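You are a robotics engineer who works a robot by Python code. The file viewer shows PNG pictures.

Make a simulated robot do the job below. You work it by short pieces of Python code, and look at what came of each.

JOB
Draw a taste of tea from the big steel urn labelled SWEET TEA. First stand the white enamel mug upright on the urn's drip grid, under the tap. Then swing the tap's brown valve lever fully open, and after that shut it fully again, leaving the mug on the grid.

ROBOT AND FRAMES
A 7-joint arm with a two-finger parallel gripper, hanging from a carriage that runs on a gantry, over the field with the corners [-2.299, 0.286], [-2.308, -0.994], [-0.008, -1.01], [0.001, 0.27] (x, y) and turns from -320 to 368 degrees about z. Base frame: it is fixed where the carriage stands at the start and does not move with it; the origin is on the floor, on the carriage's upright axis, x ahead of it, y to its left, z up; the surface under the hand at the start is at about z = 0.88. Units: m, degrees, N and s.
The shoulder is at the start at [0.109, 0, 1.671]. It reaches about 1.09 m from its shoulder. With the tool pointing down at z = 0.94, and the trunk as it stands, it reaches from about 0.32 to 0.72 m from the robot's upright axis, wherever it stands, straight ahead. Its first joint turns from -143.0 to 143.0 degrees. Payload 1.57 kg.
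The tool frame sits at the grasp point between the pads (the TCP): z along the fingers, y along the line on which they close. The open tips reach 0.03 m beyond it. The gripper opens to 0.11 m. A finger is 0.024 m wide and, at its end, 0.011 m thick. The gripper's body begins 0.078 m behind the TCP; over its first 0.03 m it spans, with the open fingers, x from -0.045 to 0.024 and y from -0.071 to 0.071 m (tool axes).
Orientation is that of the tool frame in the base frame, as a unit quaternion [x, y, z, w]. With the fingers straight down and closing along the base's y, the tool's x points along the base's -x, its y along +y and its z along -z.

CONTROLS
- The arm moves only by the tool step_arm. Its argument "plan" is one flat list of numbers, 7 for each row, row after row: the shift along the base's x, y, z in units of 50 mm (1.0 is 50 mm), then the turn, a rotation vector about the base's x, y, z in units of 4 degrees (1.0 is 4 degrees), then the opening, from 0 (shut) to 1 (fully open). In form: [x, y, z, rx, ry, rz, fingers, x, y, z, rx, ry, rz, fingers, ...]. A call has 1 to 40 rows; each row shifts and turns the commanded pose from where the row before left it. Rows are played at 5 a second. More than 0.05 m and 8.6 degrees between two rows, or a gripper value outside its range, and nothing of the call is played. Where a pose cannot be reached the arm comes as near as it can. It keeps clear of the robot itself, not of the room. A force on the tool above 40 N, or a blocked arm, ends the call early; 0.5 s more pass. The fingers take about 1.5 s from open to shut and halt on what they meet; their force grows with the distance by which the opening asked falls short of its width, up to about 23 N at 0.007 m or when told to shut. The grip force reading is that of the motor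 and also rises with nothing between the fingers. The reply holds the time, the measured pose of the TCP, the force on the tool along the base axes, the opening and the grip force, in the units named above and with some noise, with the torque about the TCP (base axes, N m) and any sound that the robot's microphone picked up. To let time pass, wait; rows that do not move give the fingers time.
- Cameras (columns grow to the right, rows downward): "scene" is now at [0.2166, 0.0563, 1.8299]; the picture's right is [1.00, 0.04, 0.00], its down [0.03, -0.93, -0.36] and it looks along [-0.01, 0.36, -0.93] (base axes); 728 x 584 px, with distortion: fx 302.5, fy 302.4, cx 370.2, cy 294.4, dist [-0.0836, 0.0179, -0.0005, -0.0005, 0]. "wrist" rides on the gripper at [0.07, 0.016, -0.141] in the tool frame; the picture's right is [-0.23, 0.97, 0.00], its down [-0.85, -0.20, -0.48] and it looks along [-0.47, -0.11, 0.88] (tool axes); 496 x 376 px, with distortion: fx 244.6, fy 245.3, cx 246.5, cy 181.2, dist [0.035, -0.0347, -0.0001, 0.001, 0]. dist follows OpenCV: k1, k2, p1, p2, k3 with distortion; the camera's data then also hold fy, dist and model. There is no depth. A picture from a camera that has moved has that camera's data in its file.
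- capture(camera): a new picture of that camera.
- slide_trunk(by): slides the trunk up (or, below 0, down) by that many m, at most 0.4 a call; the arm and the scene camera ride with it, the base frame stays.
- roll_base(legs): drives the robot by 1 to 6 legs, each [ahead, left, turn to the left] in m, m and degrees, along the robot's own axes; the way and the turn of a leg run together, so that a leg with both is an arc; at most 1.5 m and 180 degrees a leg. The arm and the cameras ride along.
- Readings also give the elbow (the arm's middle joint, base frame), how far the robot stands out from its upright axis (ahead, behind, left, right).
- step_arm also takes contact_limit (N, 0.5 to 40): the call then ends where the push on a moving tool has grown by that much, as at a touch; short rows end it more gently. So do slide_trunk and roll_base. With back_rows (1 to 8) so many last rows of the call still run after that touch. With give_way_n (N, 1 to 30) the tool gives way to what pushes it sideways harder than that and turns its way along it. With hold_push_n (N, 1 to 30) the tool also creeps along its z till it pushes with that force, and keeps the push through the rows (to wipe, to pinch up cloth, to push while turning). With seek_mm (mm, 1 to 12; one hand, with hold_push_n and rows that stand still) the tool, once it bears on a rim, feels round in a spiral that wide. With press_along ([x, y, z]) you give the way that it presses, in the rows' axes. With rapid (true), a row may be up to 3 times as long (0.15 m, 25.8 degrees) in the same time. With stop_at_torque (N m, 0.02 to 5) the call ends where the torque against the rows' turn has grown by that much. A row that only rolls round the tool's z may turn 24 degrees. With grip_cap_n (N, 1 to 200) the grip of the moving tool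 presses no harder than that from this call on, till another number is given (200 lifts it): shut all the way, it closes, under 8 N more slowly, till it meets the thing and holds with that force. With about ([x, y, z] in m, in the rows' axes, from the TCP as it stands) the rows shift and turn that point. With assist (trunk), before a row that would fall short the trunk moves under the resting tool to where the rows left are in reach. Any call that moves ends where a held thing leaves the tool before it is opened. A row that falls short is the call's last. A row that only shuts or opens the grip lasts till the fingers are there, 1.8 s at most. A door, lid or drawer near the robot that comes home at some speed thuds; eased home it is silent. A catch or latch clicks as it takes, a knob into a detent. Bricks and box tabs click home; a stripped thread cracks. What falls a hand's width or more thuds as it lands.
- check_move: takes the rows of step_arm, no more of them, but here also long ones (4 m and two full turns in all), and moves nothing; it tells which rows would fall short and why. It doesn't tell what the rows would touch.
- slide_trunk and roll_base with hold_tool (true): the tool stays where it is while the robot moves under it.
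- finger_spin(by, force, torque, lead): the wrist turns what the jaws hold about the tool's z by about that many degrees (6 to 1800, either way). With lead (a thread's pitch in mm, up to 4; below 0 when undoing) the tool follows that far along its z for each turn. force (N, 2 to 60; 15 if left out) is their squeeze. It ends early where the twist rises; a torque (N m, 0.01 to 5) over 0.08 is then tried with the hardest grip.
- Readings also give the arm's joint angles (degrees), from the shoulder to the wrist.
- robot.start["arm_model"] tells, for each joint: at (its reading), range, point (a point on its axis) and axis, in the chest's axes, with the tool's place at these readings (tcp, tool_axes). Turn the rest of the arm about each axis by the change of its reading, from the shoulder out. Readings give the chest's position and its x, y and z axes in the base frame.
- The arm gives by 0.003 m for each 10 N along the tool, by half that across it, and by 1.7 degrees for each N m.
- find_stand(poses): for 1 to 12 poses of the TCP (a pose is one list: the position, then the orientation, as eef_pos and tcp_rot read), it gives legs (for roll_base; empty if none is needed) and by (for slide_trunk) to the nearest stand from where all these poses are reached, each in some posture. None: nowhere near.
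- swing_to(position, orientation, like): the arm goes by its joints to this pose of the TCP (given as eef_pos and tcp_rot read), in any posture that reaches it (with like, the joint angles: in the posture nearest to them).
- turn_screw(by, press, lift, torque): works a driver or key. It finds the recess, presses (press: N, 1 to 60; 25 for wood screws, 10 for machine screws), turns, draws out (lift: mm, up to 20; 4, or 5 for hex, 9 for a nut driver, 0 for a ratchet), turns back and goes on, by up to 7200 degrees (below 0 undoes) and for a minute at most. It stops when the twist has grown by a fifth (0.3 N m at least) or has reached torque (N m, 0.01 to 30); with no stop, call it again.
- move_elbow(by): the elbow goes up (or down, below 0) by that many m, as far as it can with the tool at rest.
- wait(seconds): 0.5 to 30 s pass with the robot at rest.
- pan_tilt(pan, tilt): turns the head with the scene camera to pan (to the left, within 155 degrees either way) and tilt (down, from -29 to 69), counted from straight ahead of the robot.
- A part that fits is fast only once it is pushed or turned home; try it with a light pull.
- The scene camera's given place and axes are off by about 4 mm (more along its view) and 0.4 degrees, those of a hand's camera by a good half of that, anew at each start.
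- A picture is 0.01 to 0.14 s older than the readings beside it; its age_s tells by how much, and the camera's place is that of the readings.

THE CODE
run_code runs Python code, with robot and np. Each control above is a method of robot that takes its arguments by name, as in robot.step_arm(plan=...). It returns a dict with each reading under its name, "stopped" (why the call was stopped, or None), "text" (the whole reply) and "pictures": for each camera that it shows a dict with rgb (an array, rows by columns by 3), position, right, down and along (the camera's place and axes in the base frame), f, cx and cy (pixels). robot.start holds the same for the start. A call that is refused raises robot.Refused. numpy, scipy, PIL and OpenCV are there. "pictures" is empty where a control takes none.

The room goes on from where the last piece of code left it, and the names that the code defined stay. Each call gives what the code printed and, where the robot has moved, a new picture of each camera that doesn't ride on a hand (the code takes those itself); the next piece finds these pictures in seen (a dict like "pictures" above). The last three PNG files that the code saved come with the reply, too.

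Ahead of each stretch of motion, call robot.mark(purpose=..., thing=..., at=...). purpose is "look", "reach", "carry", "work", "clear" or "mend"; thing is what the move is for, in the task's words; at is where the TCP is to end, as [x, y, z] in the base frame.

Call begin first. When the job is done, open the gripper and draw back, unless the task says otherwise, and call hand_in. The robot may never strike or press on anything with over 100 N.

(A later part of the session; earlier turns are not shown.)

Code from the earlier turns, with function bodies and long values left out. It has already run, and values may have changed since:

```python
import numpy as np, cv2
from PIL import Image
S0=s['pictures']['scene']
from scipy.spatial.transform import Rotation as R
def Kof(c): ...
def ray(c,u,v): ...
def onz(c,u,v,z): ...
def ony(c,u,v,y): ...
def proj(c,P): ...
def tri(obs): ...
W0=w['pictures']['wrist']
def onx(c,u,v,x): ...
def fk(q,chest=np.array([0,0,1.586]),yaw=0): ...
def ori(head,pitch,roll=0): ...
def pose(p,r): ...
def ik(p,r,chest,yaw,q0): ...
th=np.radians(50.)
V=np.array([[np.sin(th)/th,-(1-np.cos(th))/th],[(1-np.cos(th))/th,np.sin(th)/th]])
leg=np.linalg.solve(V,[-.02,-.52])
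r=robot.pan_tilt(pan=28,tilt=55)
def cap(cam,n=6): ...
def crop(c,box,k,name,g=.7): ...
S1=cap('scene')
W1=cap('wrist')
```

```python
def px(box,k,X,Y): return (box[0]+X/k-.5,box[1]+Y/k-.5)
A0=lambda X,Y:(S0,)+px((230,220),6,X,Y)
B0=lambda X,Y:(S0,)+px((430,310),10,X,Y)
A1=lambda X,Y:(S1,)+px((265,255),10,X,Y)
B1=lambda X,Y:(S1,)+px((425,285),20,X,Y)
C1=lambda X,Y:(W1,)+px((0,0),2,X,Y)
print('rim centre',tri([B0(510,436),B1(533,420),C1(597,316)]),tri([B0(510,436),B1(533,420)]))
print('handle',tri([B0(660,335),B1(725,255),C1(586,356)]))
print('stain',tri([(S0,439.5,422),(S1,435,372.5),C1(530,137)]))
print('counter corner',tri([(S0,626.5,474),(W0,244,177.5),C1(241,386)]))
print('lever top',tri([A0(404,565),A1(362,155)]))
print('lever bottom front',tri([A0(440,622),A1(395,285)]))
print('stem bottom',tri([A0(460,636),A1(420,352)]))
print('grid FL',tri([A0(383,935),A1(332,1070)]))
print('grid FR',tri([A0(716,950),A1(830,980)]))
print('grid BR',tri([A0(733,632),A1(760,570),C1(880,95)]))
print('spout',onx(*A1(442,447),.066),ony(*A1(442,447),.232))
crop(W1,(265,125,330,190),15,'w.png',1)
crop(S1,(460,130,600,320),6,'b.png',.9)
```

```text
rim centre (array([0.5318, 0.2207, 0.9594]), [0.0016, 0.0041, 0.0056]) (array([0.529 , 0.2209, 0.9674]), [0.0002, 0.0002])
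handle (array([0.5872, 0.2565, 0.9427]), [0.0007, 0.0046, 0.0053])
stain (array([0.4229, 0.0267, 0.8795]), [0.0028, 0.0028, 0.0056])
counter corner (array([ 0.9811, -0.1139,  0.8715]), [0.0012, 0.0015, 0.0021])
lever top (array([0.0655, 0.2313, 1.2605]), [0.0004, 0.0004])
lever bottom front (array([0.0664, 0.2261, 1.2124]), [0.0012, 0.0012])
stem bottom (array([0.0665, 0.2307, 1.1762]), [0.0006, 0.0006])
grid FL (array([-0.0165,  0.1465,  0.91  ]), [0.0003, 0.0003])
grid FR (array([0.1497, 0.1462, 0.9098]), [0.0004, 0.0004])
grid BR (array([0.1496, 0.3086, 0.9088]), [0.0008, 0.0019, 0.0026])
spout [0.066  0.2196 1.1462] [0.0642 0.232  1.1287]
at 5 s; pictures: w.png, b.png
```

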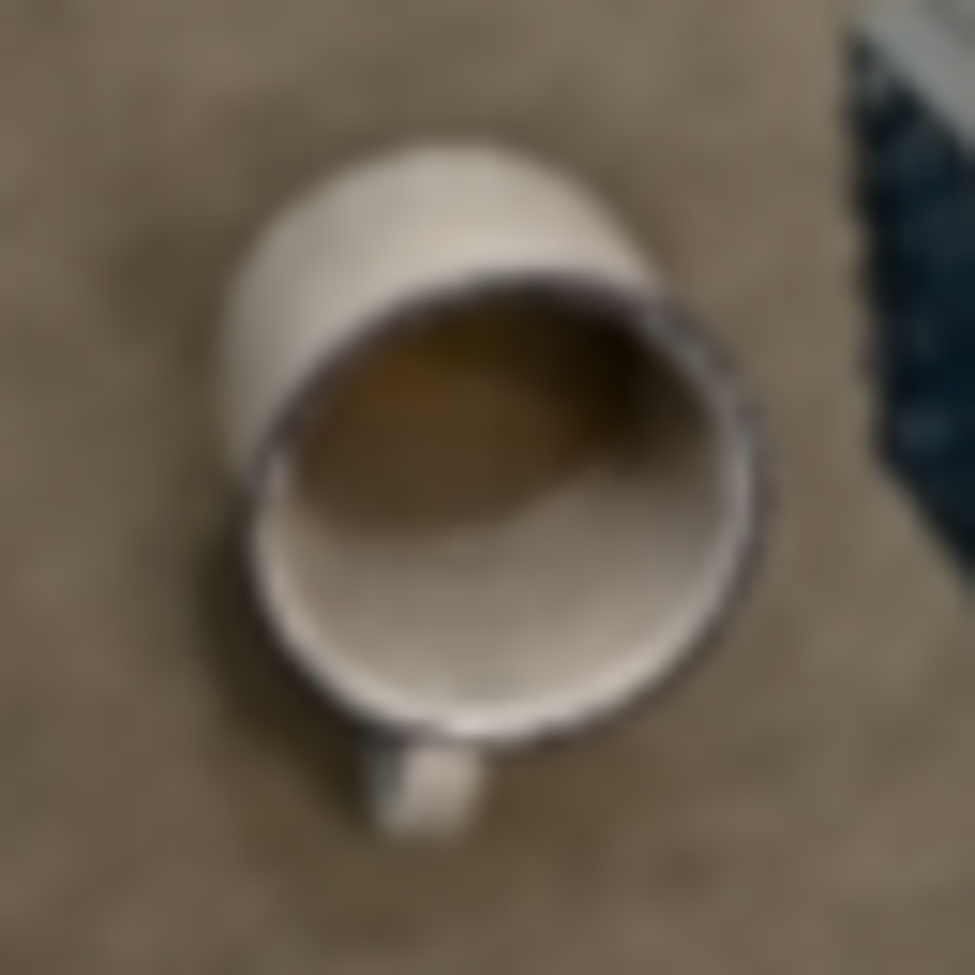

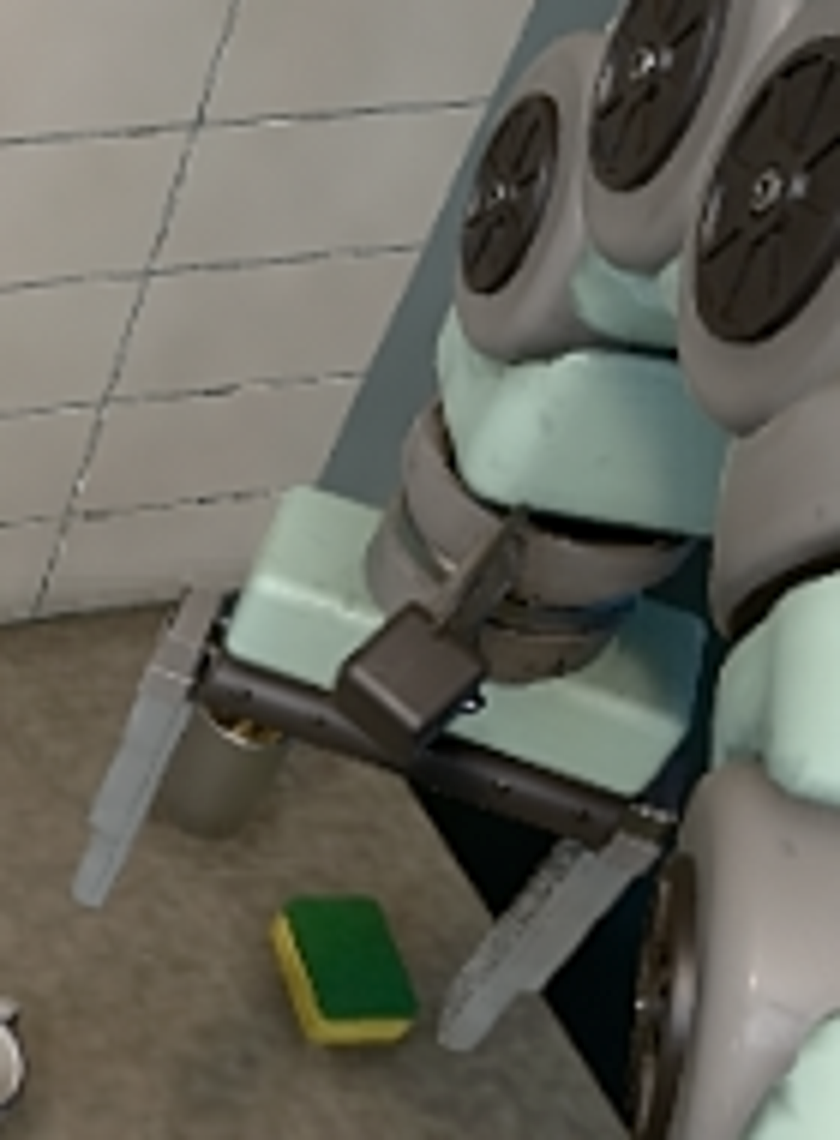

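```python
last=r
def cur(): return np.array(last['eef_pos']),R.from_quat(last['tcp_rot'])
def show(r):
    global last
    last=r
    print({k:r.get(k) for k in ('t','stopped','eef_pos','tcp_rot','force','wrist_torque','width','grip_force','joint angles','elbow')})
    ex=[l for l in r['text'].split('\n') if l.split(':')[0] not in ('t','eef_pos','tcp_rot','force','wrist_torque','width','grip_force','joint angles','elbow','trunk travel left (down, up)','robot x, y, heading','stands out','chest position','chest axes','head pan, tilt')]
    if ex: print(ex)
def rows_from(poses,g):
    p0,r0=cur();out=[]
    gs=g if hasattr(g,'__len__') else [g]*len(poses)
    for (p,rr),gg in zip(poses,gs):
        out+=list((p-p0)/.05)+list(np.degrees((rr*r0.inv()).as_rotvec())/4)+[gg];p0,r0=p,rr
    return [float(x) for x in out]
def bez(P,t):
    P=[np.array(p,float) for p in P]
    while len(P)>1: P=[a+(b-a)*t for a,b in zip(P[:-1],P[1:])]
    return P[0]
def path(ctrl,r1,n):
    p0,r0=cur();rv=(r1*r0.inv()).as_rotvec();o=[]
    for i in range(1,n+1):
        t=i/n;t=.5-.5*np.cos(np.pi*t)
        o.append((bez([p0]+list(ctrl),t),R.from_rotvec(rv*t)*r0))
    return o
RG=ori(50,35);MUG=np.array([.529,.221,.925]);PRE=MUG-.12*RG.as_matrix()[:,2]
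robot.mark(purpose='reach',thing='white enamel mug',at=MUG.tolist())
show(robot.slide_trunk(by=-.22))
plan=rows_from(path([PRE-.08*RG.as_matrix()[:,2],PRE],RG,14),1)
print(robot.check_move(plan=plan)['text'])
```

```text
{'t': 8.2, 'stopped': None, 'eef_pos': [0.4724, 0.0032, 1.1807], 'tcp_rot': [-0.426, 0.905, 0.0, 0.0], 'force': [-0.5, 0.3, 0.0], 'wrist_torque': [0.01, 0.0, -0.01], 'width': 0.1101, 'grip_force': 0.1, 'joint angles': [54.4, 37.5, -30.9, 4.6, 22.4, -39.2, 16.4], 'elbow': [0.3853, -0.1947, 1.4212]}
would fall short: row 4, 5, 6, 7, 8, 9, 10, 11, 12, 13 (row 4: joint 3, 6 at its end (1 is at the shoulder); short by 0.027 m and 5.0 degrees; another posture of the arm reaches the last pose; with assist the robot looks for a place from which the rows are in reach)
at 8 s; pictures: scene
```

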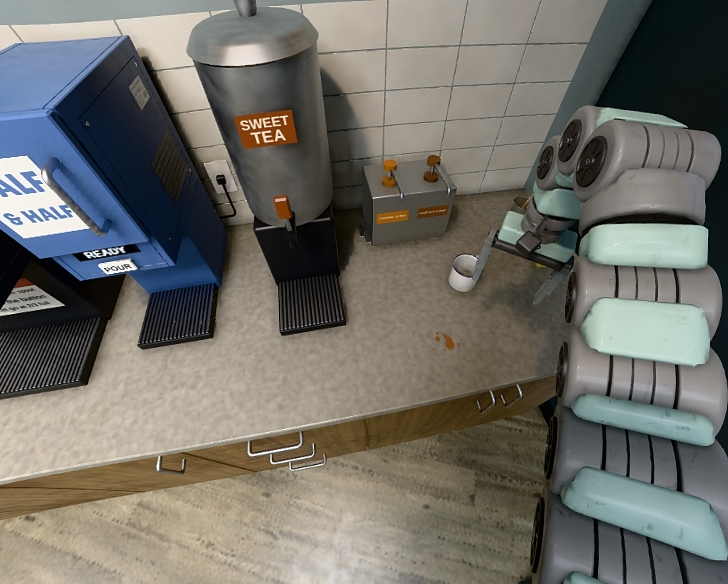

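```python
S2=cap('scene')
def chest(): return np.array(last['chest position']),last['robot x, y, heading'][2]
ch,yw=chest();q0=np.array(last['joint angles'])
print(fk(q0,ch,yw)[0])
for seed in ([15,10,-22,28,-20,-28,-20],[-14,8,24,30,34,-28,27]):
    q,e=ik(PRE,RG,ch,yw,np.array(seed,float));print('pre',q.round(1),e)
    if seed[2]<0: qpre=q.copy()
    for t in np.linspace(0,1,9):
        a,b,c=fk(q0+(q-q0)*t,ch,yw);print('   ',a.round(3),b[:,2].round(2),c[3].round(2))
    for n,p,rr in [('mug',MUG,RG),('lift',MUG+[0,0,.06],RG),('mid',[.3,.2,.99],ori(65,35)),('grid',[.066,.231,.955],ori(80,35)),('grid90',[.066,.231,.955],ori(90,35)),('back',[.066,.13,1.0],ori(90,35))]:
        q,e=ik(np.array(p),rr,ch,yw,q);print(n,q.round(0),round(e,2),fk(q,ch,yw)[2][3].round(2))
crop(S2,(260,185,320,260),14,'a.png',.55)
```

```text
[0.4707 0.0029 1.1806]
pre [ 15.3  10.3 -23.   28.5 -30.1 -29.3 -26.4] 0.003137737837091592
    [0.471 0.003 1.181] [-0. -0. -1.] [ 0.39 -0.19  1.42]
    [0.475 0.077 1.179] [ 0.04  0.21 -0.98] [ 0.39 -0.17  1.38]
    [0.476 0.141 1.179] [ 0.06  0.4  -0.91] [ 0.39 -0.15  1.34]
    [0.477 0.191 1.175] [ 0.09  0.56 -0.83] [ 0.37 -0.12  1.29]
    [0.48  0.224 1.162] [ 0.14  0.67 -0.73] [ 0.35 -0.1   1.24]
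    [0.482 0.237 1.136] [ 0.21  0.73 -0.65] [ 0.31 -0.08  1.19]
    [0.483 0.229 1.097] [ 0.3   0.74 -0.59] [ 0.27 -0.08  1.14]
    [0.478 0.199 1.047] [ 0.41  0.71 -0.57] [ 0.22 -0.08  1.1 ]
    [0.466 0.146 0.994] [ 0.53  0.63 -0.57] [ 0.16 -0.09  1.06]
mug [ 13.  15. -13.  17. -18. -20.  -2.] 0.0 [ 0.27 -0.09  1.07]
lift [ 16.  16. -17.  20. -22. -24.  -6.] 0.0 [ 0.26 -0.08  1.09]
mid [  1.   9. -24.  31. -31. -30. -33.] 0.0 [ 0.05 -0.09  1.05]
grid [-22.   8. -23.  30. -32. -28. -27.] 0.0 [-0.08 -0.13  1.03]
grid90 [-15.   7. -24.  31. -21. -30. -39.] 0.0 [-0.05 -0.13  1.03]
back [-15.   5. -36.  37. -37. -33. -69.] 1.3 [-0.12 -0.15  1.11]
pre [-22.6  11.   23.2  26.5  25.1 -28.7  27.5] 0.002622361870708441
    [0.471 0.003 1.181] [-0. -0. -1.] [ 0.39 -0.19  1.42]
    [0.488 0.089 1.2  ] [-0.04  0.28 -0.96] [ 0.41 -0.17  1.39]
    [0.511 0.151 1.195] [-0.05  0.48 -0.88] [ 0.42 -0.14  1.34]
    [0.532 0.189 1.161] [-0.01  0.6  -0.8 ] [ 0.42 -0.12  1.28]
    [0.545 0.204 1.106] [ 0.08  0.64 -0.76] [ 0.4  -0.11  1.22]
    [0.546 0.198 1.048] [ 0.2   0.64 -0.74] [ 0.37 -0.11  1.15]
    [0.534 0.178 1.003] [ 0.33  0.61 -0.72] [ 0.34 -0.13  1.1 ]
    [0.509 0.157 0.985] [ 0.45  0.59 -0.67] [ 0.31 -0.16  1.07]
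    [0.466 0.146 0.994] [ 0.53  0.63 -0.57] [ 0.29 -0.2   1.06]
mug [-18.  18.  13.  13.  14. -17.   2.] 0.0 [ 0.27 -0.09  1.11]
lift [-22.  18.  17.  16.  18. -21.   6.] 0.0 [ 0.28 -0.1   1.12]
mid [-35.   9.  25.  29.  28. -30.  33.] 0.0 [ 0.23 -0.18  1.06]
grid [-60.   8.  24.  29.  18. -29.  39.] 0.0 [ 0.12 -0.15  1.04]
grid90 [-53.   8.  23.  29.  30. -27.  28.] 0.0 [ 0.15 -0.15  1.04]
back [-48.   6.  34.  37.  45. -31.  56.] 0.02 [ 0.23 -0.2   1.1 ]
at 8 s; pictures: a.png
```

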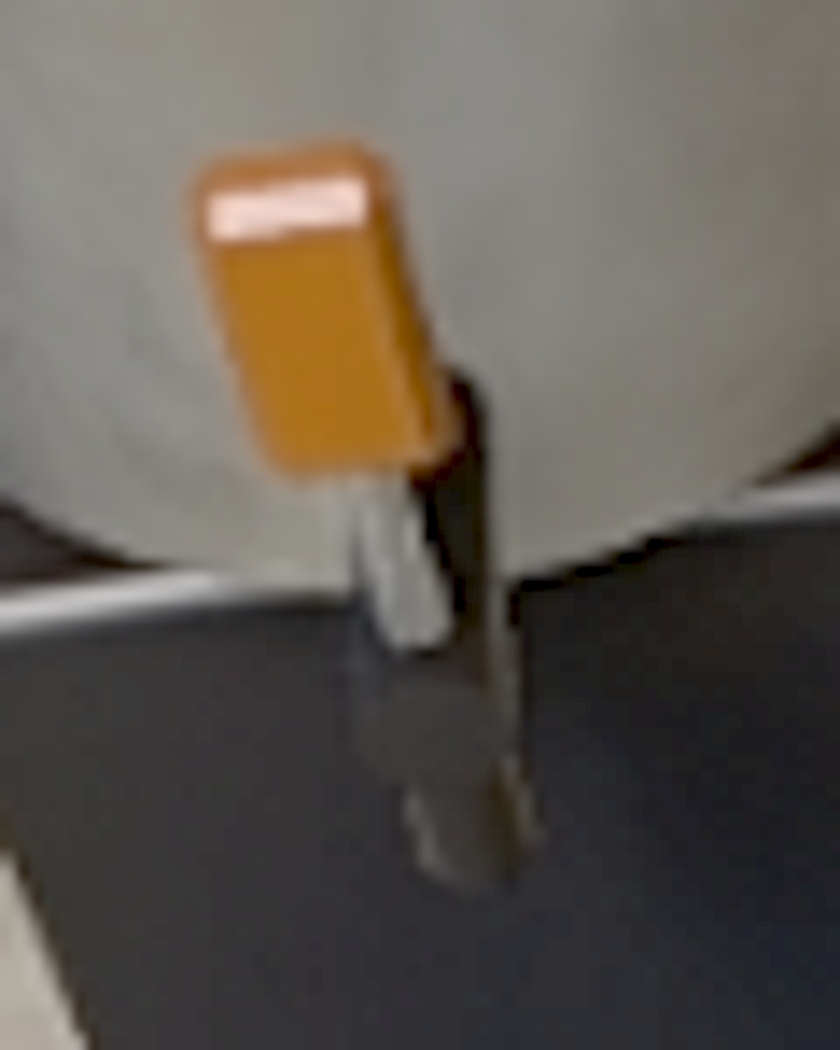

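```python
print('sauce spouts',tri([(S0,428,292),(S1,396,251),(S2,400,194)]),tri([(S0,479,294),(S1,436,246),(S2,450,189)]))
def path2(ctrl,r1,n,ex=1.):
    p0,r0=cur();rv=(r1*r0.inv()).as_rotvec();o=[]
    for i in range(1,n+1):
        t=i/n;t=.5-.5*np.cos(np.pi*t)
        o.append((bez([p0]+list(ctrl),t),R.from_rotvec(rv*(1-(1-t)**ex))*r0))
    return o
for c,ex in [([[.47,.12,1.15]],1.),([[.47,.12,1.15]],2.),([[.47,.07,1.09]],1.),([[.47,.07,1.09]],2.),([[.47,.16,1.15]],1.5)]:
    plan=rows_from(path2(c+[PRE],RG,18,ex),1)
    print(c,ex,robot.check_move(plan=plan)['text'])
```

```text
sauce spouts (array([0.3439, 0.3306, 1.1584]), [0.0029, 0.005, 0.0048]) (array([0.473 , 0.3296, 1.156 ]), [0.0026, 0.0046, 0.0027])
[[0.47, 0.12, 1.15]] 1.0 would fall short: row 6, 7, 8, 9, 10, 11, 12, 13, 14, 15, 16, 17 (row 6: joint 3, 6 at its end (1 is at the shoulder); short by 0.005 m and 1.0 degrees; another posture of the arm reaches the last pose; with assist the robot looks for a place from which the rows are in reach)
[[0.47, 0.12, 1.15]] 2.0 would fall short: row 4, 5, 6, 7, 8, 9, 10, 11, 12, 13, 14, 15, 17 (row 4: joint 3, 6 at its end (1 is at the shoulder); short by 0.009 m and 4.0 degrees; another posture of the arm reaches the last pose; with assist the robot looks for a place from which the rows are in reach)
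[[0.47, 0.07, 1.09]] 1.0 would fall short: row 5, 6, 7, 8, 9, 10, 11, 12, 13, 14, 15, 16, 17 (row 5: joint 3, 6 at its end (1 is at the shoulder); short by 0.011 m and 3.0 degrees; another posture of the arm reaches the last pose; with assist the robot looks for a place from which the rows are in reach)
[[0.47, 0.07, 1.09]] 2.0 would fall short: row 4, 5, 6, 7, 8, 9, 10, 11, 12, 13 (row 4: joint 3, 6 at its end (1 is at the shoulder); short by 0.011 m and 5.0 degrees; another posture of the arm reaches the last pose; with assist the robot looks for a place from which the rows are in reach)
[[0.47, 0.16, 1.15]] 1.5 would fall short: row 5, 6, 7, 8, 9, 10, 11, 12, 13, 14, 15, 16, 17 (row 5: joint 3, 6 at its end (1 is at the shoulder); short by 0.006 m and 2.0 degrees; another posture of the arm reaches the last pose; with assist the robot looks for a place from which the rows are in reach)
at 8 s; pictures: scene
```

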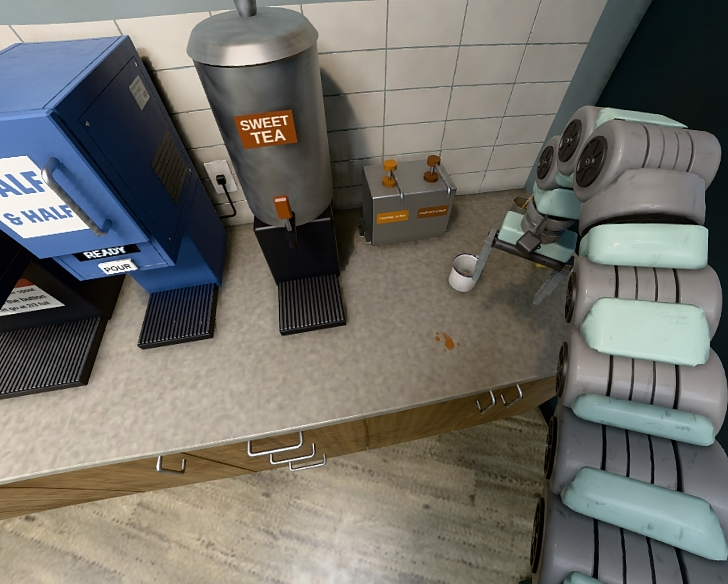

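```python
toolpts=np.array([[x,y,z] for x in(-.012,.012) for y in(-.066,.066) for z in(.03,0,-.04,-.08)]+[[x,y,-.078] for x in(-.045,.024) for y in(-.071,0,.071)]+[[.09,.016,-.135]])
def clear(q0,q1):
    ds=dm=9;ym=-9;zm=9
    for t in np.linspace(0,1,25):
        a,b,c=fk(q0+(q1-q0)*t,ch,yw);P=toolpts@b.T+a
        for sp in([.344,.33,1.157],[.473,.33,1.157]): ds=min(ds,np.linalg.norm(P-sp,axis=1).min())
        dr=np.maximum(np.linalg.norm(P[:,:2]-MUG[:2],axis=1)-.045,0);dz=np.maximum(P[:,2]-.967,0)
        dm=min(dm,np.hypot(dr,dz).min());ym=max(ym,P[:,1].max());zm=min(zm,P[:,2].min())
    return np.round([ds,dm,ym,zm],3)
hd=np.array([np.cos(np.radians(50)),np.sin(np.radians(50)),0])
for back,up in [(.098,.069),(.12,.06),(.13,.04),(.15,.05),(.14,.08)]:
  for seed in ([15,10,-22,28,-20,-28,-20],[-14,8,24,30,34,-28,27]):
    P=MUG-back*hd+[0,0,up]
    q,e=ik(P,RG,ch,yw,np.array(seed,float));print(back,up,q.round(0),round(e,2),clear(q0,q))
```

```text
0.098 0.069 [ 15.  10. -23.  28. -30. -29. -26.] 0.0 [0.059 0.036 0.292 0.967]
0.098 0.069 [-23.  11.  23.  27.  25. -29.  27.] 0.0 [0.076 0.01  0.273 0.942]
0.12 0.06 [ 15.   9. -24.  30. -30. -30. -30.] 0.0 [0.066 0.036 0.291 0.958]
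0.12 0.06 [-22.  10.  24.  28.  26. -29.  32.] 0.0 [0.083 0.005 0.266 0.932]
0.13 0.04 [ 15.   8. -23.  30. -28. -29. -31.] 0.0 [0.07  0.024 0.292 0.938]
0.13 0.04 [-23.   9.  24.  28.  24. -28.  33.] 0.0 [0.083 0.    0.267 0.91 ]
0.15 0.05 [ 14.   8. -24.  32. -30. -30. -35.] 0.0 [0.076 0.041 0.291 0.948]
0.15 0.05 [-22.   8.  25.  30.  26. -30.  37.] 0.0 [0.094 0.    0.256 0.921]
0.14 0.08 [ 13.   9. -25.  32. -35. -31. -35.] 0.01 [0.074 0.062 0.29  0.978]
0.14 0.08 [-21.  10.  26.  30.  30. -31.  37.] 0.0 [0.097 0.026 0.252 0.955]
at 8 s; pictures: none, as the robot has not moved
```

```python
PRE=MUG-.13*hd+[0,0,.08]
q,e=ik(PRE,RG,ch,yw,np.array([15,10,-22,28,-20,-28,-20.]));print(q.round(1),e,clear(q0,q))
robot.mark(purpose='reach',thing='white enamel mug',at=MUG.tolist())
show(robot.swing_to(position=PRE.tolist(),orientation=RG.as_quat().tolist(),like=q.tolist()))
W3=cap('wrist');S3=cap('scene')
def circ(c,r,z,n=72):
    a=np.linspace(0,2*np.pi,n);return np.stack([c[0]+r*np.cos(a),c[1]+r*np.sin(a),np.full(n,z)],1)
def overlay(c,polys,box,k,name,g=.8):
    a=np.array(crop(c,box,k,name,g))
    for P in polys:
        uv=(proj(c,P)+.5-np.array(box[:2]))*k
        if len(uv)==1: cv2.circle(a,tuple(uv[0].round().astype(int).tolist()),3,(255,0,0),-1)
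        else: cv2.polylines(a,[uv.round().astype(np.int32)],False,(0,255,0),1)
    Image.fromarray(a).save(name)
overlay(W3,[circ(MUG,.043,.965),circ(MUG,.041,.88)],(0,0,496,376),2,'w.png')
```

```text
[ 13.9   9.6 -25.   31.  -33.8 -31.  -33.1] 0.004645594804259358 [0.07  0.057 0.29  0.978]
{'t': 13.1, 'stopped': None, 'eef_pos': [0.446, 0.122, 1.0048], 'tcp_rot': [-0.376, 0.803, 0.197, 0.418], 'force': [0.6, 0.5, -0.2], 'wrist_torque': [-0.01, 0.0, 0.01], 'width': 0.1101, 'grip_force': 0.1, 'joint angles': [7.7, 7.1, -25.2, 27.2, -37.2, -23.7, -21.7], 'elbow': [0.1281, -0.1481, 1.0727]}
at 13 s; pictures: scene, w.png
```

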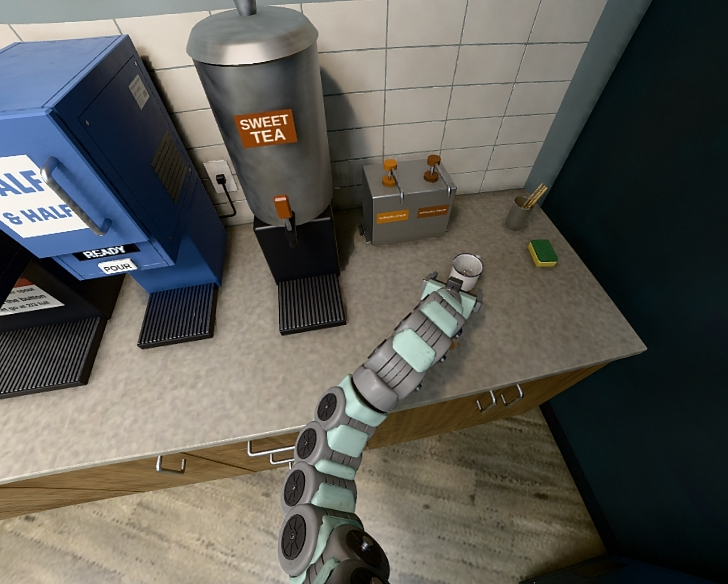

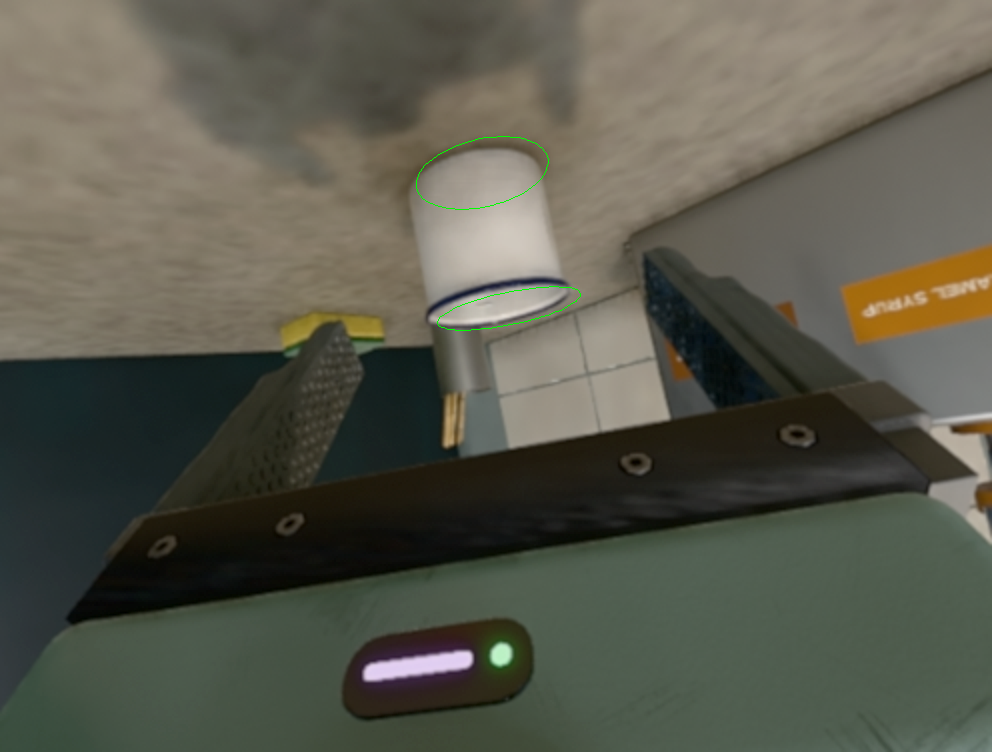

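```python
p,rr=cur();print(fk(np.array(last['joint angles']),*chest())[0],p,chest())
tp=lambda P: np.atleast_2d(P)@rr.as_matrix().T+p
c,res=tri([B0(510,436),B1(533,420),C1(597,316),(W3,498/2-.5,303/2-.5)]);print(c,res)
c2,res=tri([C1(597,316),(W3,498/2-.5,303.5/2-.5)]);print(c2,res)
overlay(W3,[circ(c2,.043,c2[2]),circ(c2,.04,.882),tp([[.012,.055,-.02],[.012,.055,.03],[-.012,.055,.03],[-.012,.055,-.02]]),tp([[.012,-.055,-.02],[.012,-.055,.03],[-.012,-.055,.03],[-.012,-.055,-.02]])],(120,60,400,260),4,'w.png')
overlay(S3,[circ(c2,.043,c2[2]),tp([[.012,.055,-.02],[.012,.055,.03],[-.012,.055,.03],[-.012,.055,-.02]]),tp([[.012,-.055,-.02],[.012,-.055,.03],[-.012,-.055,.03],[-.012,-.055,-.02]])],(410,240,510,330),10,'a.png')
```

```text
[0.3671 0.1706 0.9266] [0.446  0.122  1.0048] (array([-0.0145, -0.5168,  1.3653]), 50.5)
[0.5325 0.2204 0.9589] [0.0021, 0.0047, 0.0051, 0.0023]
[0.5311 0.2147 0.9602] [0.0006, 0.0006]
at 13 s; pictures: w.png, a.png
```

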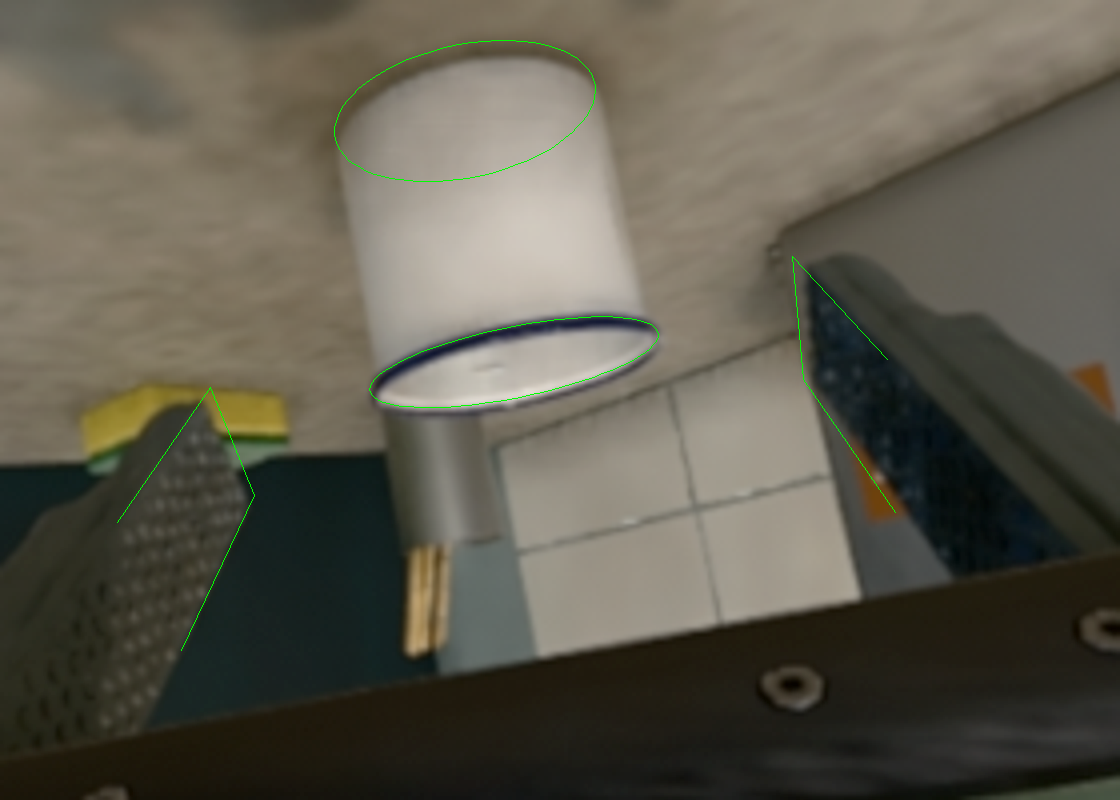

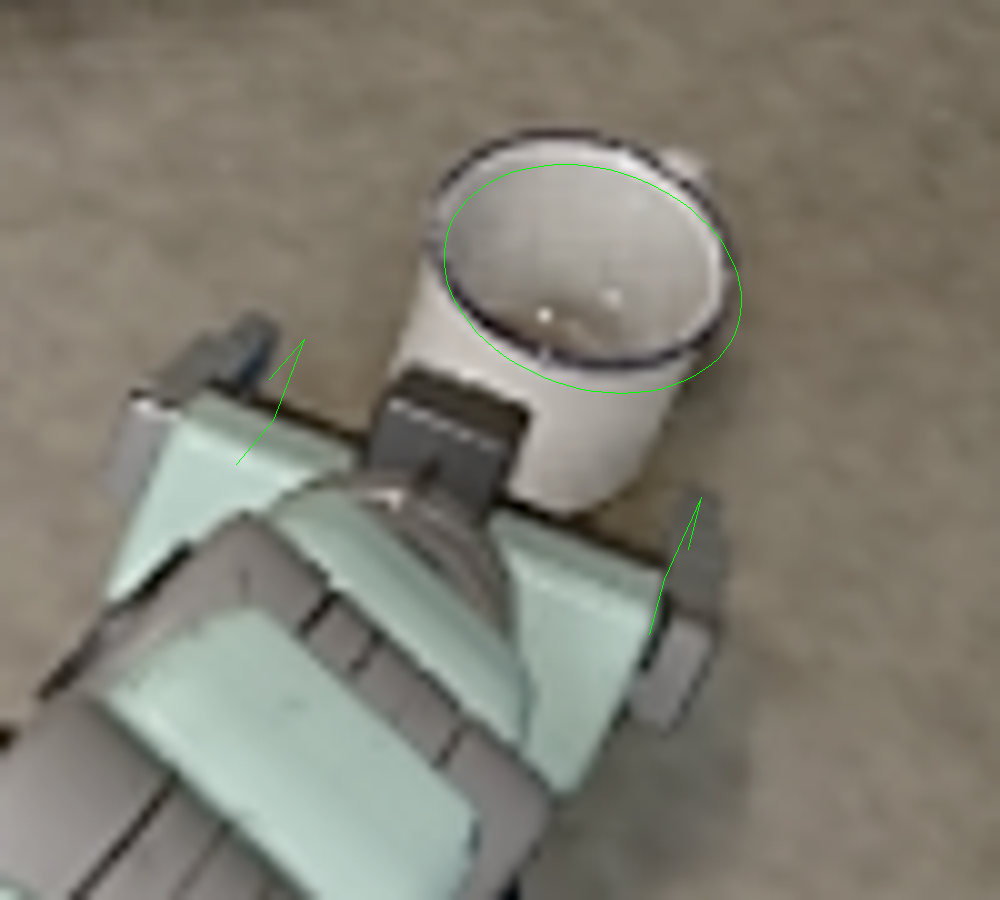

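```python
MUG=np.array([.531,.2148,.924])
zt=RG.as_matrix()[:,2]
app=path([MUG-.06*zt,MUG],RG,10)
test=app+[(MUG+[0,0,.06],RG),(np.array([.3,.19,.99]),ori(65,35)),(np.array([.068,.225,.98]),ori(80,35)),(np.array([.068,.225,.945]),ori(80,35))]
t=robot.check_move(plan=rows_from(test,1))['text'];print(t)
if 'short' not in t:
    show(robot.step_arm(plan=rows_from(app,1)))
    W4=cap('wrist',3)
    overlay(W4,[circ(c2,.043,c2[2]),circ(c2,.04,.882)],(0,0,496,376),2,'w.png')
```

```text
every row is in reach
{'t': 15.5, 'stopped': None, 'eef_pos': [0.5303, 0.2145, 0.9255], 'tcp_rot': [-0.374, 0.804, 0.194, 0.418], 'force': [-0.4, 0.0, 0.3], 'wrist_torque': [0.01, -0.01, 0.0], 'width': 0.1101, 'grip_force': 0.0, 'joint angles': [21.6, 14.3, -19.2, 12.3, -31.0, -14.5, 4.3], 'elbow': [0.2531, -0.1316, 1.0713]}
["joints allow a turn about the tool's z of: [160.0, -340.0]"]
at 15 s; pictures: scene, w.png
```

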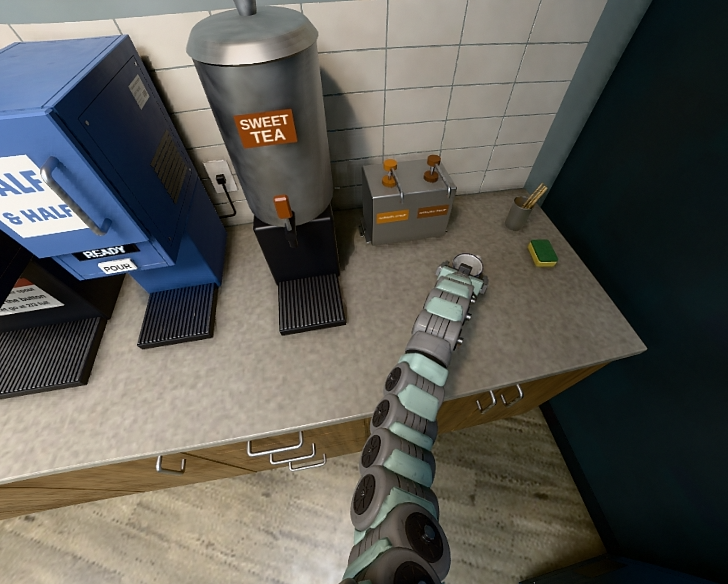

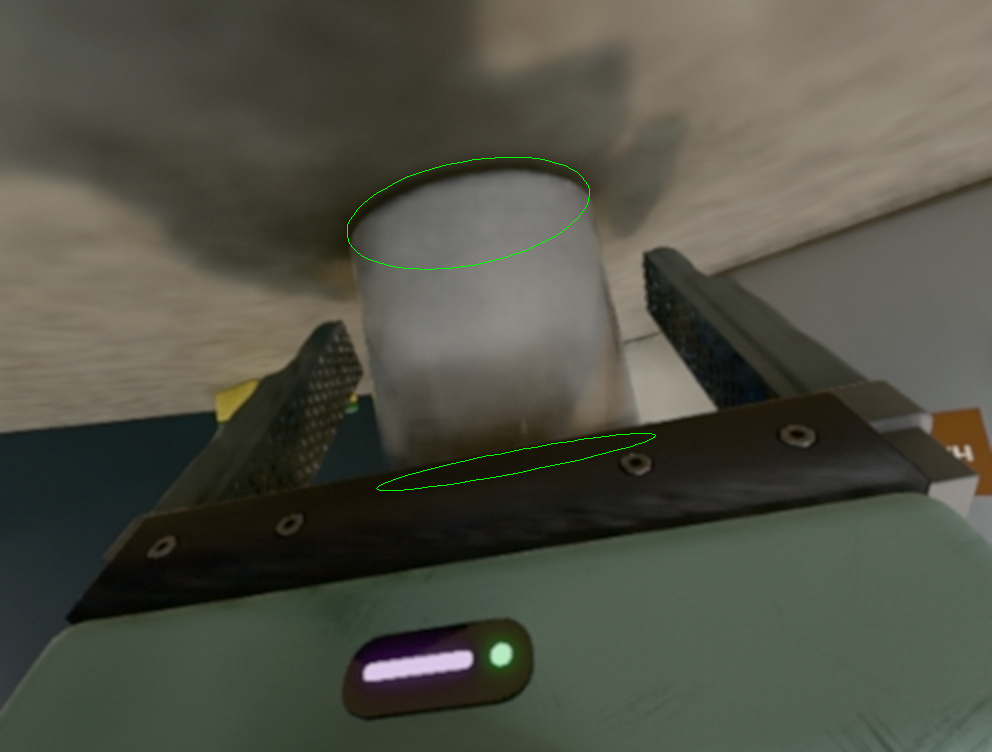

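```python
show(robot.step_arm(plan=[0,0,0,0,0,0,0]))
PG,RGm=cur()
W5=cap('wrist',3)
overlay(W5,[circ(c2,.043,c2[2]),circ(c2,.04,.882)],(0,0,496,376),2,'w.png')
```

```text
{'t': 16.8, 'stopped': None, 'eef_pos': [0.5306, 0.2145, 0.9252], 'tcp_rot': [-0.374, 0.804, 0.194, 0.42], 'force': [-0.5, -0.3, 0.8], 'wrist_torque': [0.03, -0.03, 0.0], 'width': 0.0811, 'grip_force': 22.7, 'joint angles': [21.6, 14.4, -19.2, 12.3, -31.0, -14.4, 4.4], 'elbow': [0.2556, -0.1288, 1.0704]}
['mean force: [0.11, 0.07, 0.05]', "joints allow a turn about the tool's z of: [160.0, -340.0]"]
at 17 s; pictures: scene, w.png
```

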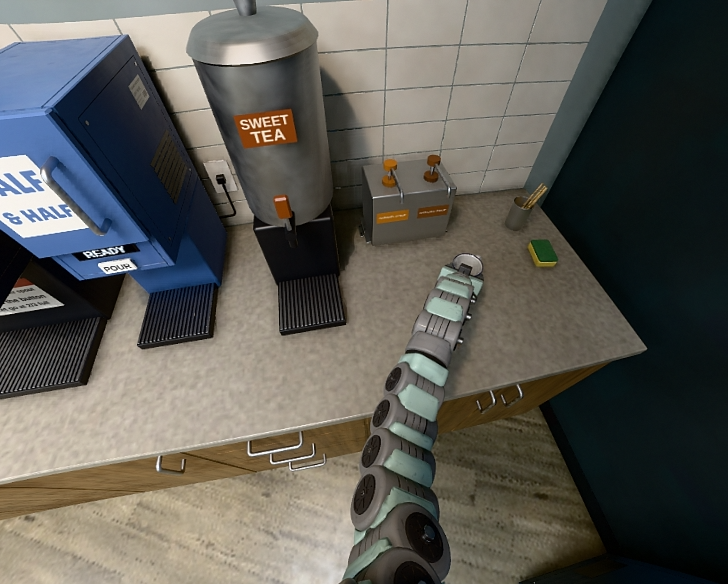

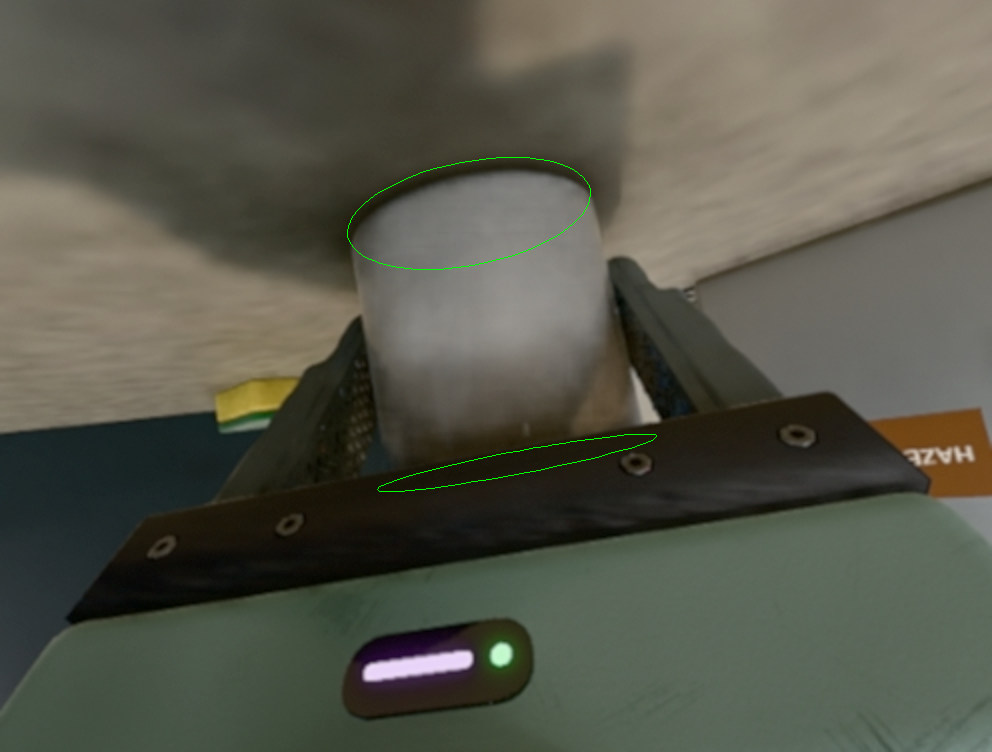

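```python
RP=R.from_euler('z',22,degrees=True)*RGm
robot.mark(purpose='carry',thing='white enamel mug',at=[.068,.225,.95])
ps=path([PG+[0,0,.07],PG+[-.05,-.01,.07],[.25,.18,.99],[.10,.20,.98]],RP,20)
plan=rows_from(ps,0);print(np.abs(np.array(plan).reshape(-1,7)).max(0),np.linalg.norm(np.array(plan).reshape(-1,7)[:,:3],axis=1).max())
t=robot.check_move(plan=plan)['text'];print(t)
if 'short' not in t:
    show(robot.step_arm(plan=plan))
    W6=cap('wrist');S6=cap('scene')
    off=np.array([.002,-.006,-.007])
    grid=np.array([[-.0165,.1465,.91],[.1497,.1462,.91],[.1496,.3086,.91],[-.0165,.3086,.91],[-.0165,.1465,.91]])+off
    p,rr=cur();mv=lambda P:(P-PG)@(rr*RGm.inv()).as_matrix().T+p
    overlay(W6,[grid,mv(circ(c2,.04,.882))],(0,0,496,376),2,'w.png',.6)
```

```text
[0.935  0.0653 0.1931 0.     0.     0.4302 0.    ] 0.9359316646289304
every row is in reach
{'t': 21.2, 'stopped': None, 'eef_pos': [0.1002, 0.1997, 0.9781], 'tcp_rot': [-0.52, 0.72, 0.268, 0.374], 'force': [0.9, -0.7, -1.8], 'wrist_torque': [0.0, -0.03, -0.01], 'width': 0.0811, 'grip_force': 22.8, 'joint angles': [-29.1, 4.7, -28.6, 28.2, -52.5, -20.6, -13.5], 'elbow': [-0.0716, -0.192, 1.0687]}
["joints allow a turn about the tool's z of: [190.0, -230.0]"]
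at 21 s; pictures: scene, w.png
```

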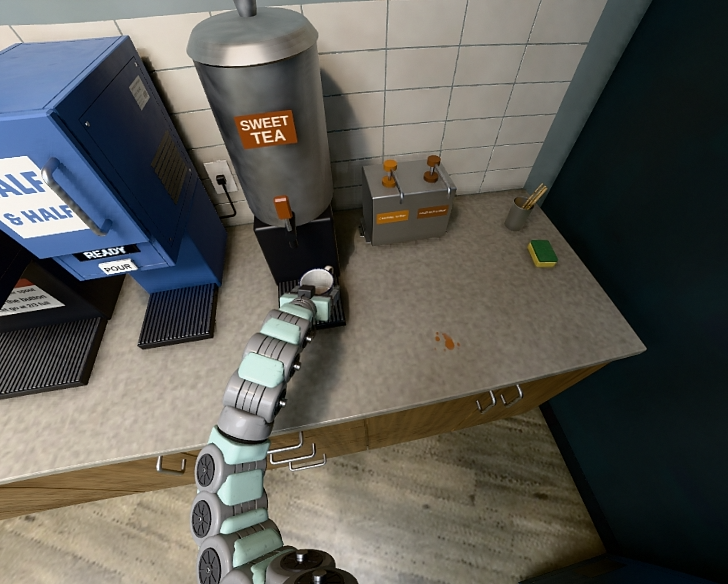

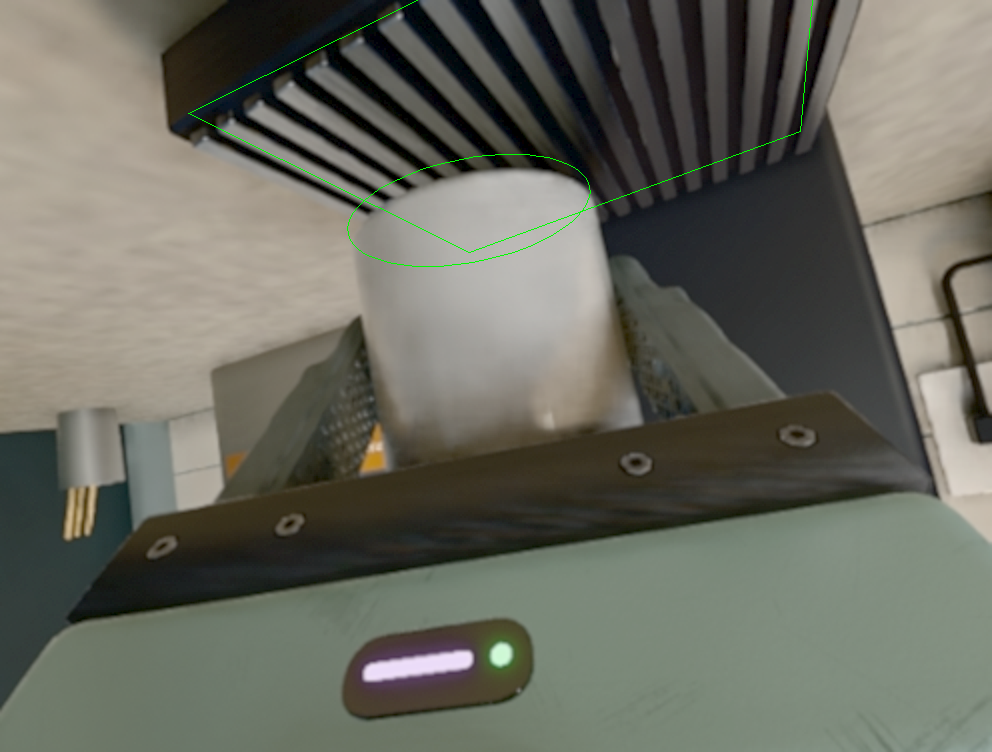

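```python
for z in (.905,.91,.913,.916):
    print(z,onz(W6,197/2-.5,140/2-.5,z),onz(W6,391/2-.5,19/2-.5,z),onz(W6,803/2-.5,152/2-.5,z))
print('tray bottom corner',onz(W6,163/2-.5,56/2-.5,.883), onz(W6,170/2-.5,129/2-.5,.908))
A2=lambda X,Y:(S2,)+px((260,185),14,X,Y)
print('lever top',tri([A0(404,565),A1(362,155),A2(290,180)]))
print('stem bottom',tri([A0(460,636),A1(420,352),A2(415,630)]))
print('spout end',tri([A1(442,447),A2(478,855)]),ony(*A2(478,855),.231))
crop(W6,(60,0,240,110),6,'w.png',.5)
overlay(S6,[mv(circ(c2,.043,c2[2]))],(255,185,365,345),7,'a.png',.5)
```

```text
0.905 [0.1584 0.147  0.905 ] [0.0876 0.1479 0.905 ] [-0.0176  0.3231  0.905 ]
0.91 [0.1521 0.1423 0.91  ] [0.0849 0.1432 0.91  ] [-0.0148  0.3094  0.91  ]
0.913 [0.1483 0.1395 0.913 ] [0.0833 0.1404 0.913 ] [-0.0132  0.3012  0.913 ]
0.916 [0.1445 0.1367 0.916 ] [0.0817 0.1376 0.916 ] [-0.0116  0.293   0.916 ]
tray bottom corner [0.1578 0.1388 0.883 ] [0.155  0.1369 0.908 ]
lever top (array([0.066 , 0.231 , 1.2614]), [0.0007, 0.0004, 0.0007])
stem bottom (array([0.0666, 0.23  , 1.178 ]), [0.0008, 0.0006, 0.0005])
spout end (array([0.0645, 0.2352, 1.1244]), [0.0008, 0.0008]) [0.066  0.231  1.1286]
at 21 s; pictures: w.png, a.png
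```

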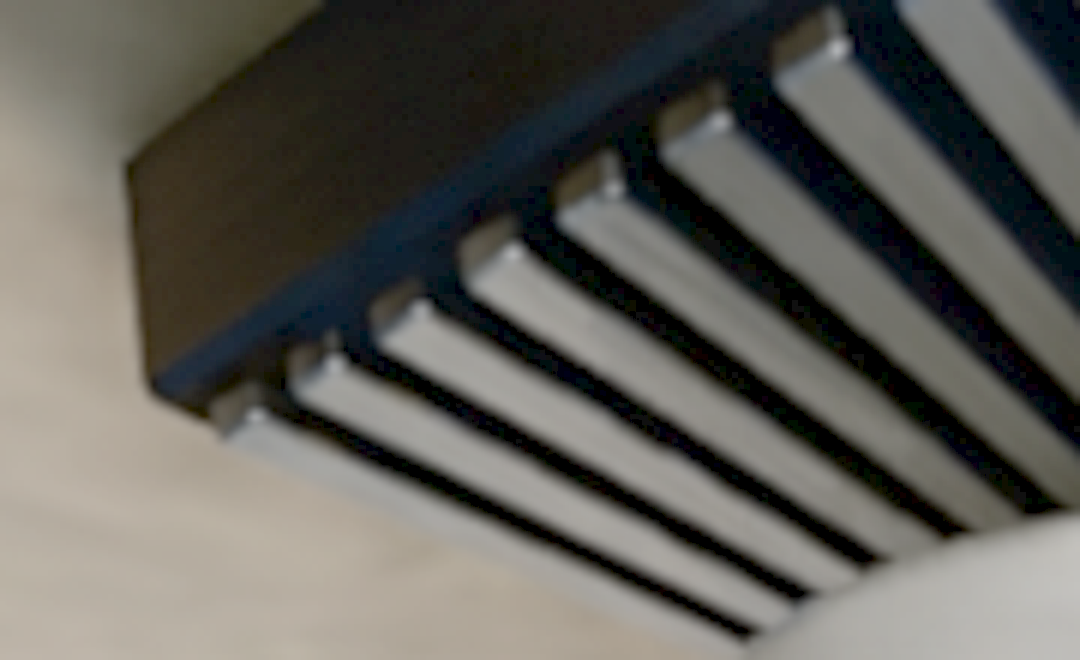

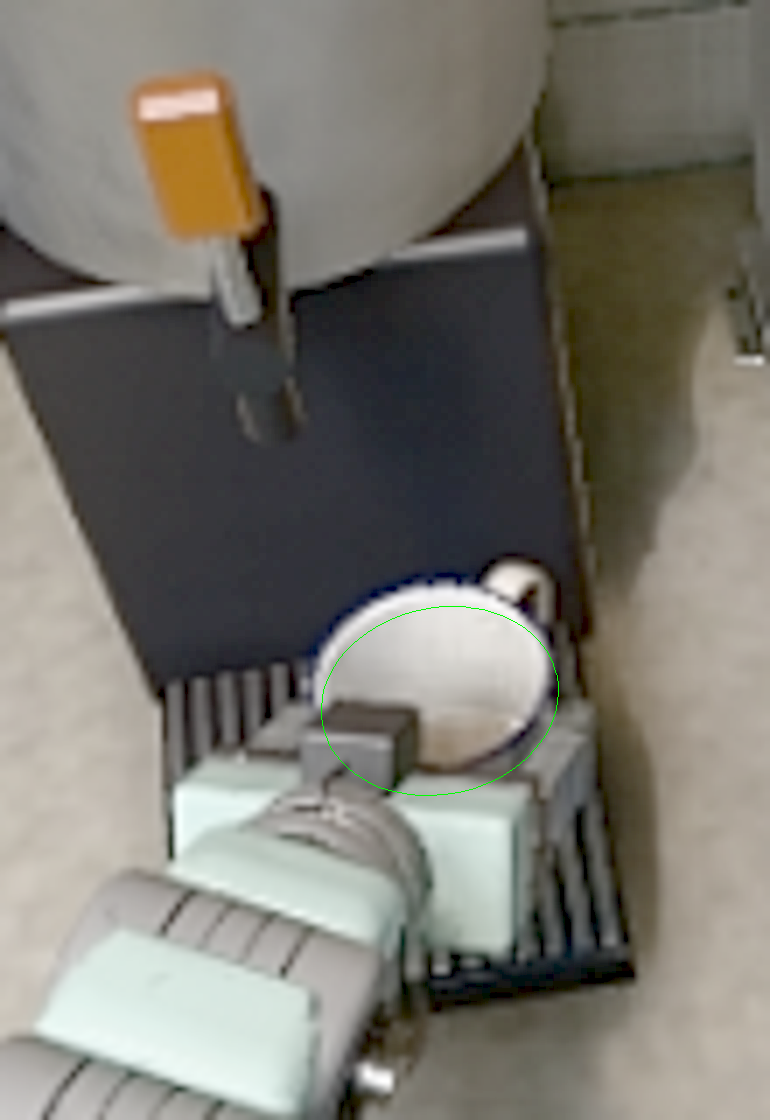

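```python
robot.mark(purpose='carry',thing='white enamel mug',at=[.068,.226,.952])
show(robot.step_arm(plan=rows_from(path([[.070,.2245,.976],[.068,.226,.959]],RP,6),0)))
show(robot.step_arm(plan=[0,0,-.022,0,0,0,0]*12,contact_limit=3))
W7=cap('wrist',3);crop(W7,(0,0,496,376),2,'w.png',.6)
```

```text
{'t': 22.8, 'stopped': None, 'eef_pos': [0.0674, 0.226, 0.9604], 'tcp_rot': [-0.52, 0.716, 0.272, 0.377], 'force': [0.0, 0.2, -1.8], 'wrist_torque': [0.03, 0.03, 0.0], 'width': 0.0811, 'grip_force': 23.2, 'joint angles': [-27.5, 5.3, -28.1, 25.1, -56.1, -18.7, -3.6], 'elbow': [-0.0777, -0.1856, 1.0627]}
["joints allow a turn about the tool's z of: [180.0, -230.0]"]
{'t': 24.9, 'stopped': "stopped in row 8: the force on the tool changed by as much as was asked; the commanded pose now lies on the row's line, as far along as the tool got", 'eef_pos': [0.0682, 0.2258, 0.9546], 'tcp_rot': [-0.521, 0.717, 0.272, 0.376], 'force': [-0.1, -0.4, -0.4], 'wrist_torque': [-0.03, 0.07, -0.02], 'width': 0.0811, 'grip_force': 22.6, 'joint angles': [-26.9, 5.2, -27.9, 24.9, -55.7, -18.5, -3.3], 'elbow': [-0.0752, -0.1835, 1.0581]}
["joints allow a turn about the tool's z of: [180.0, -230.0]", "stopped in row 8: the force on the tool changed by as much as was asked; the commanded pose now lies on the row's line, as far along as the tool got"]
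at 25 s; pictures: scene, w.png
```

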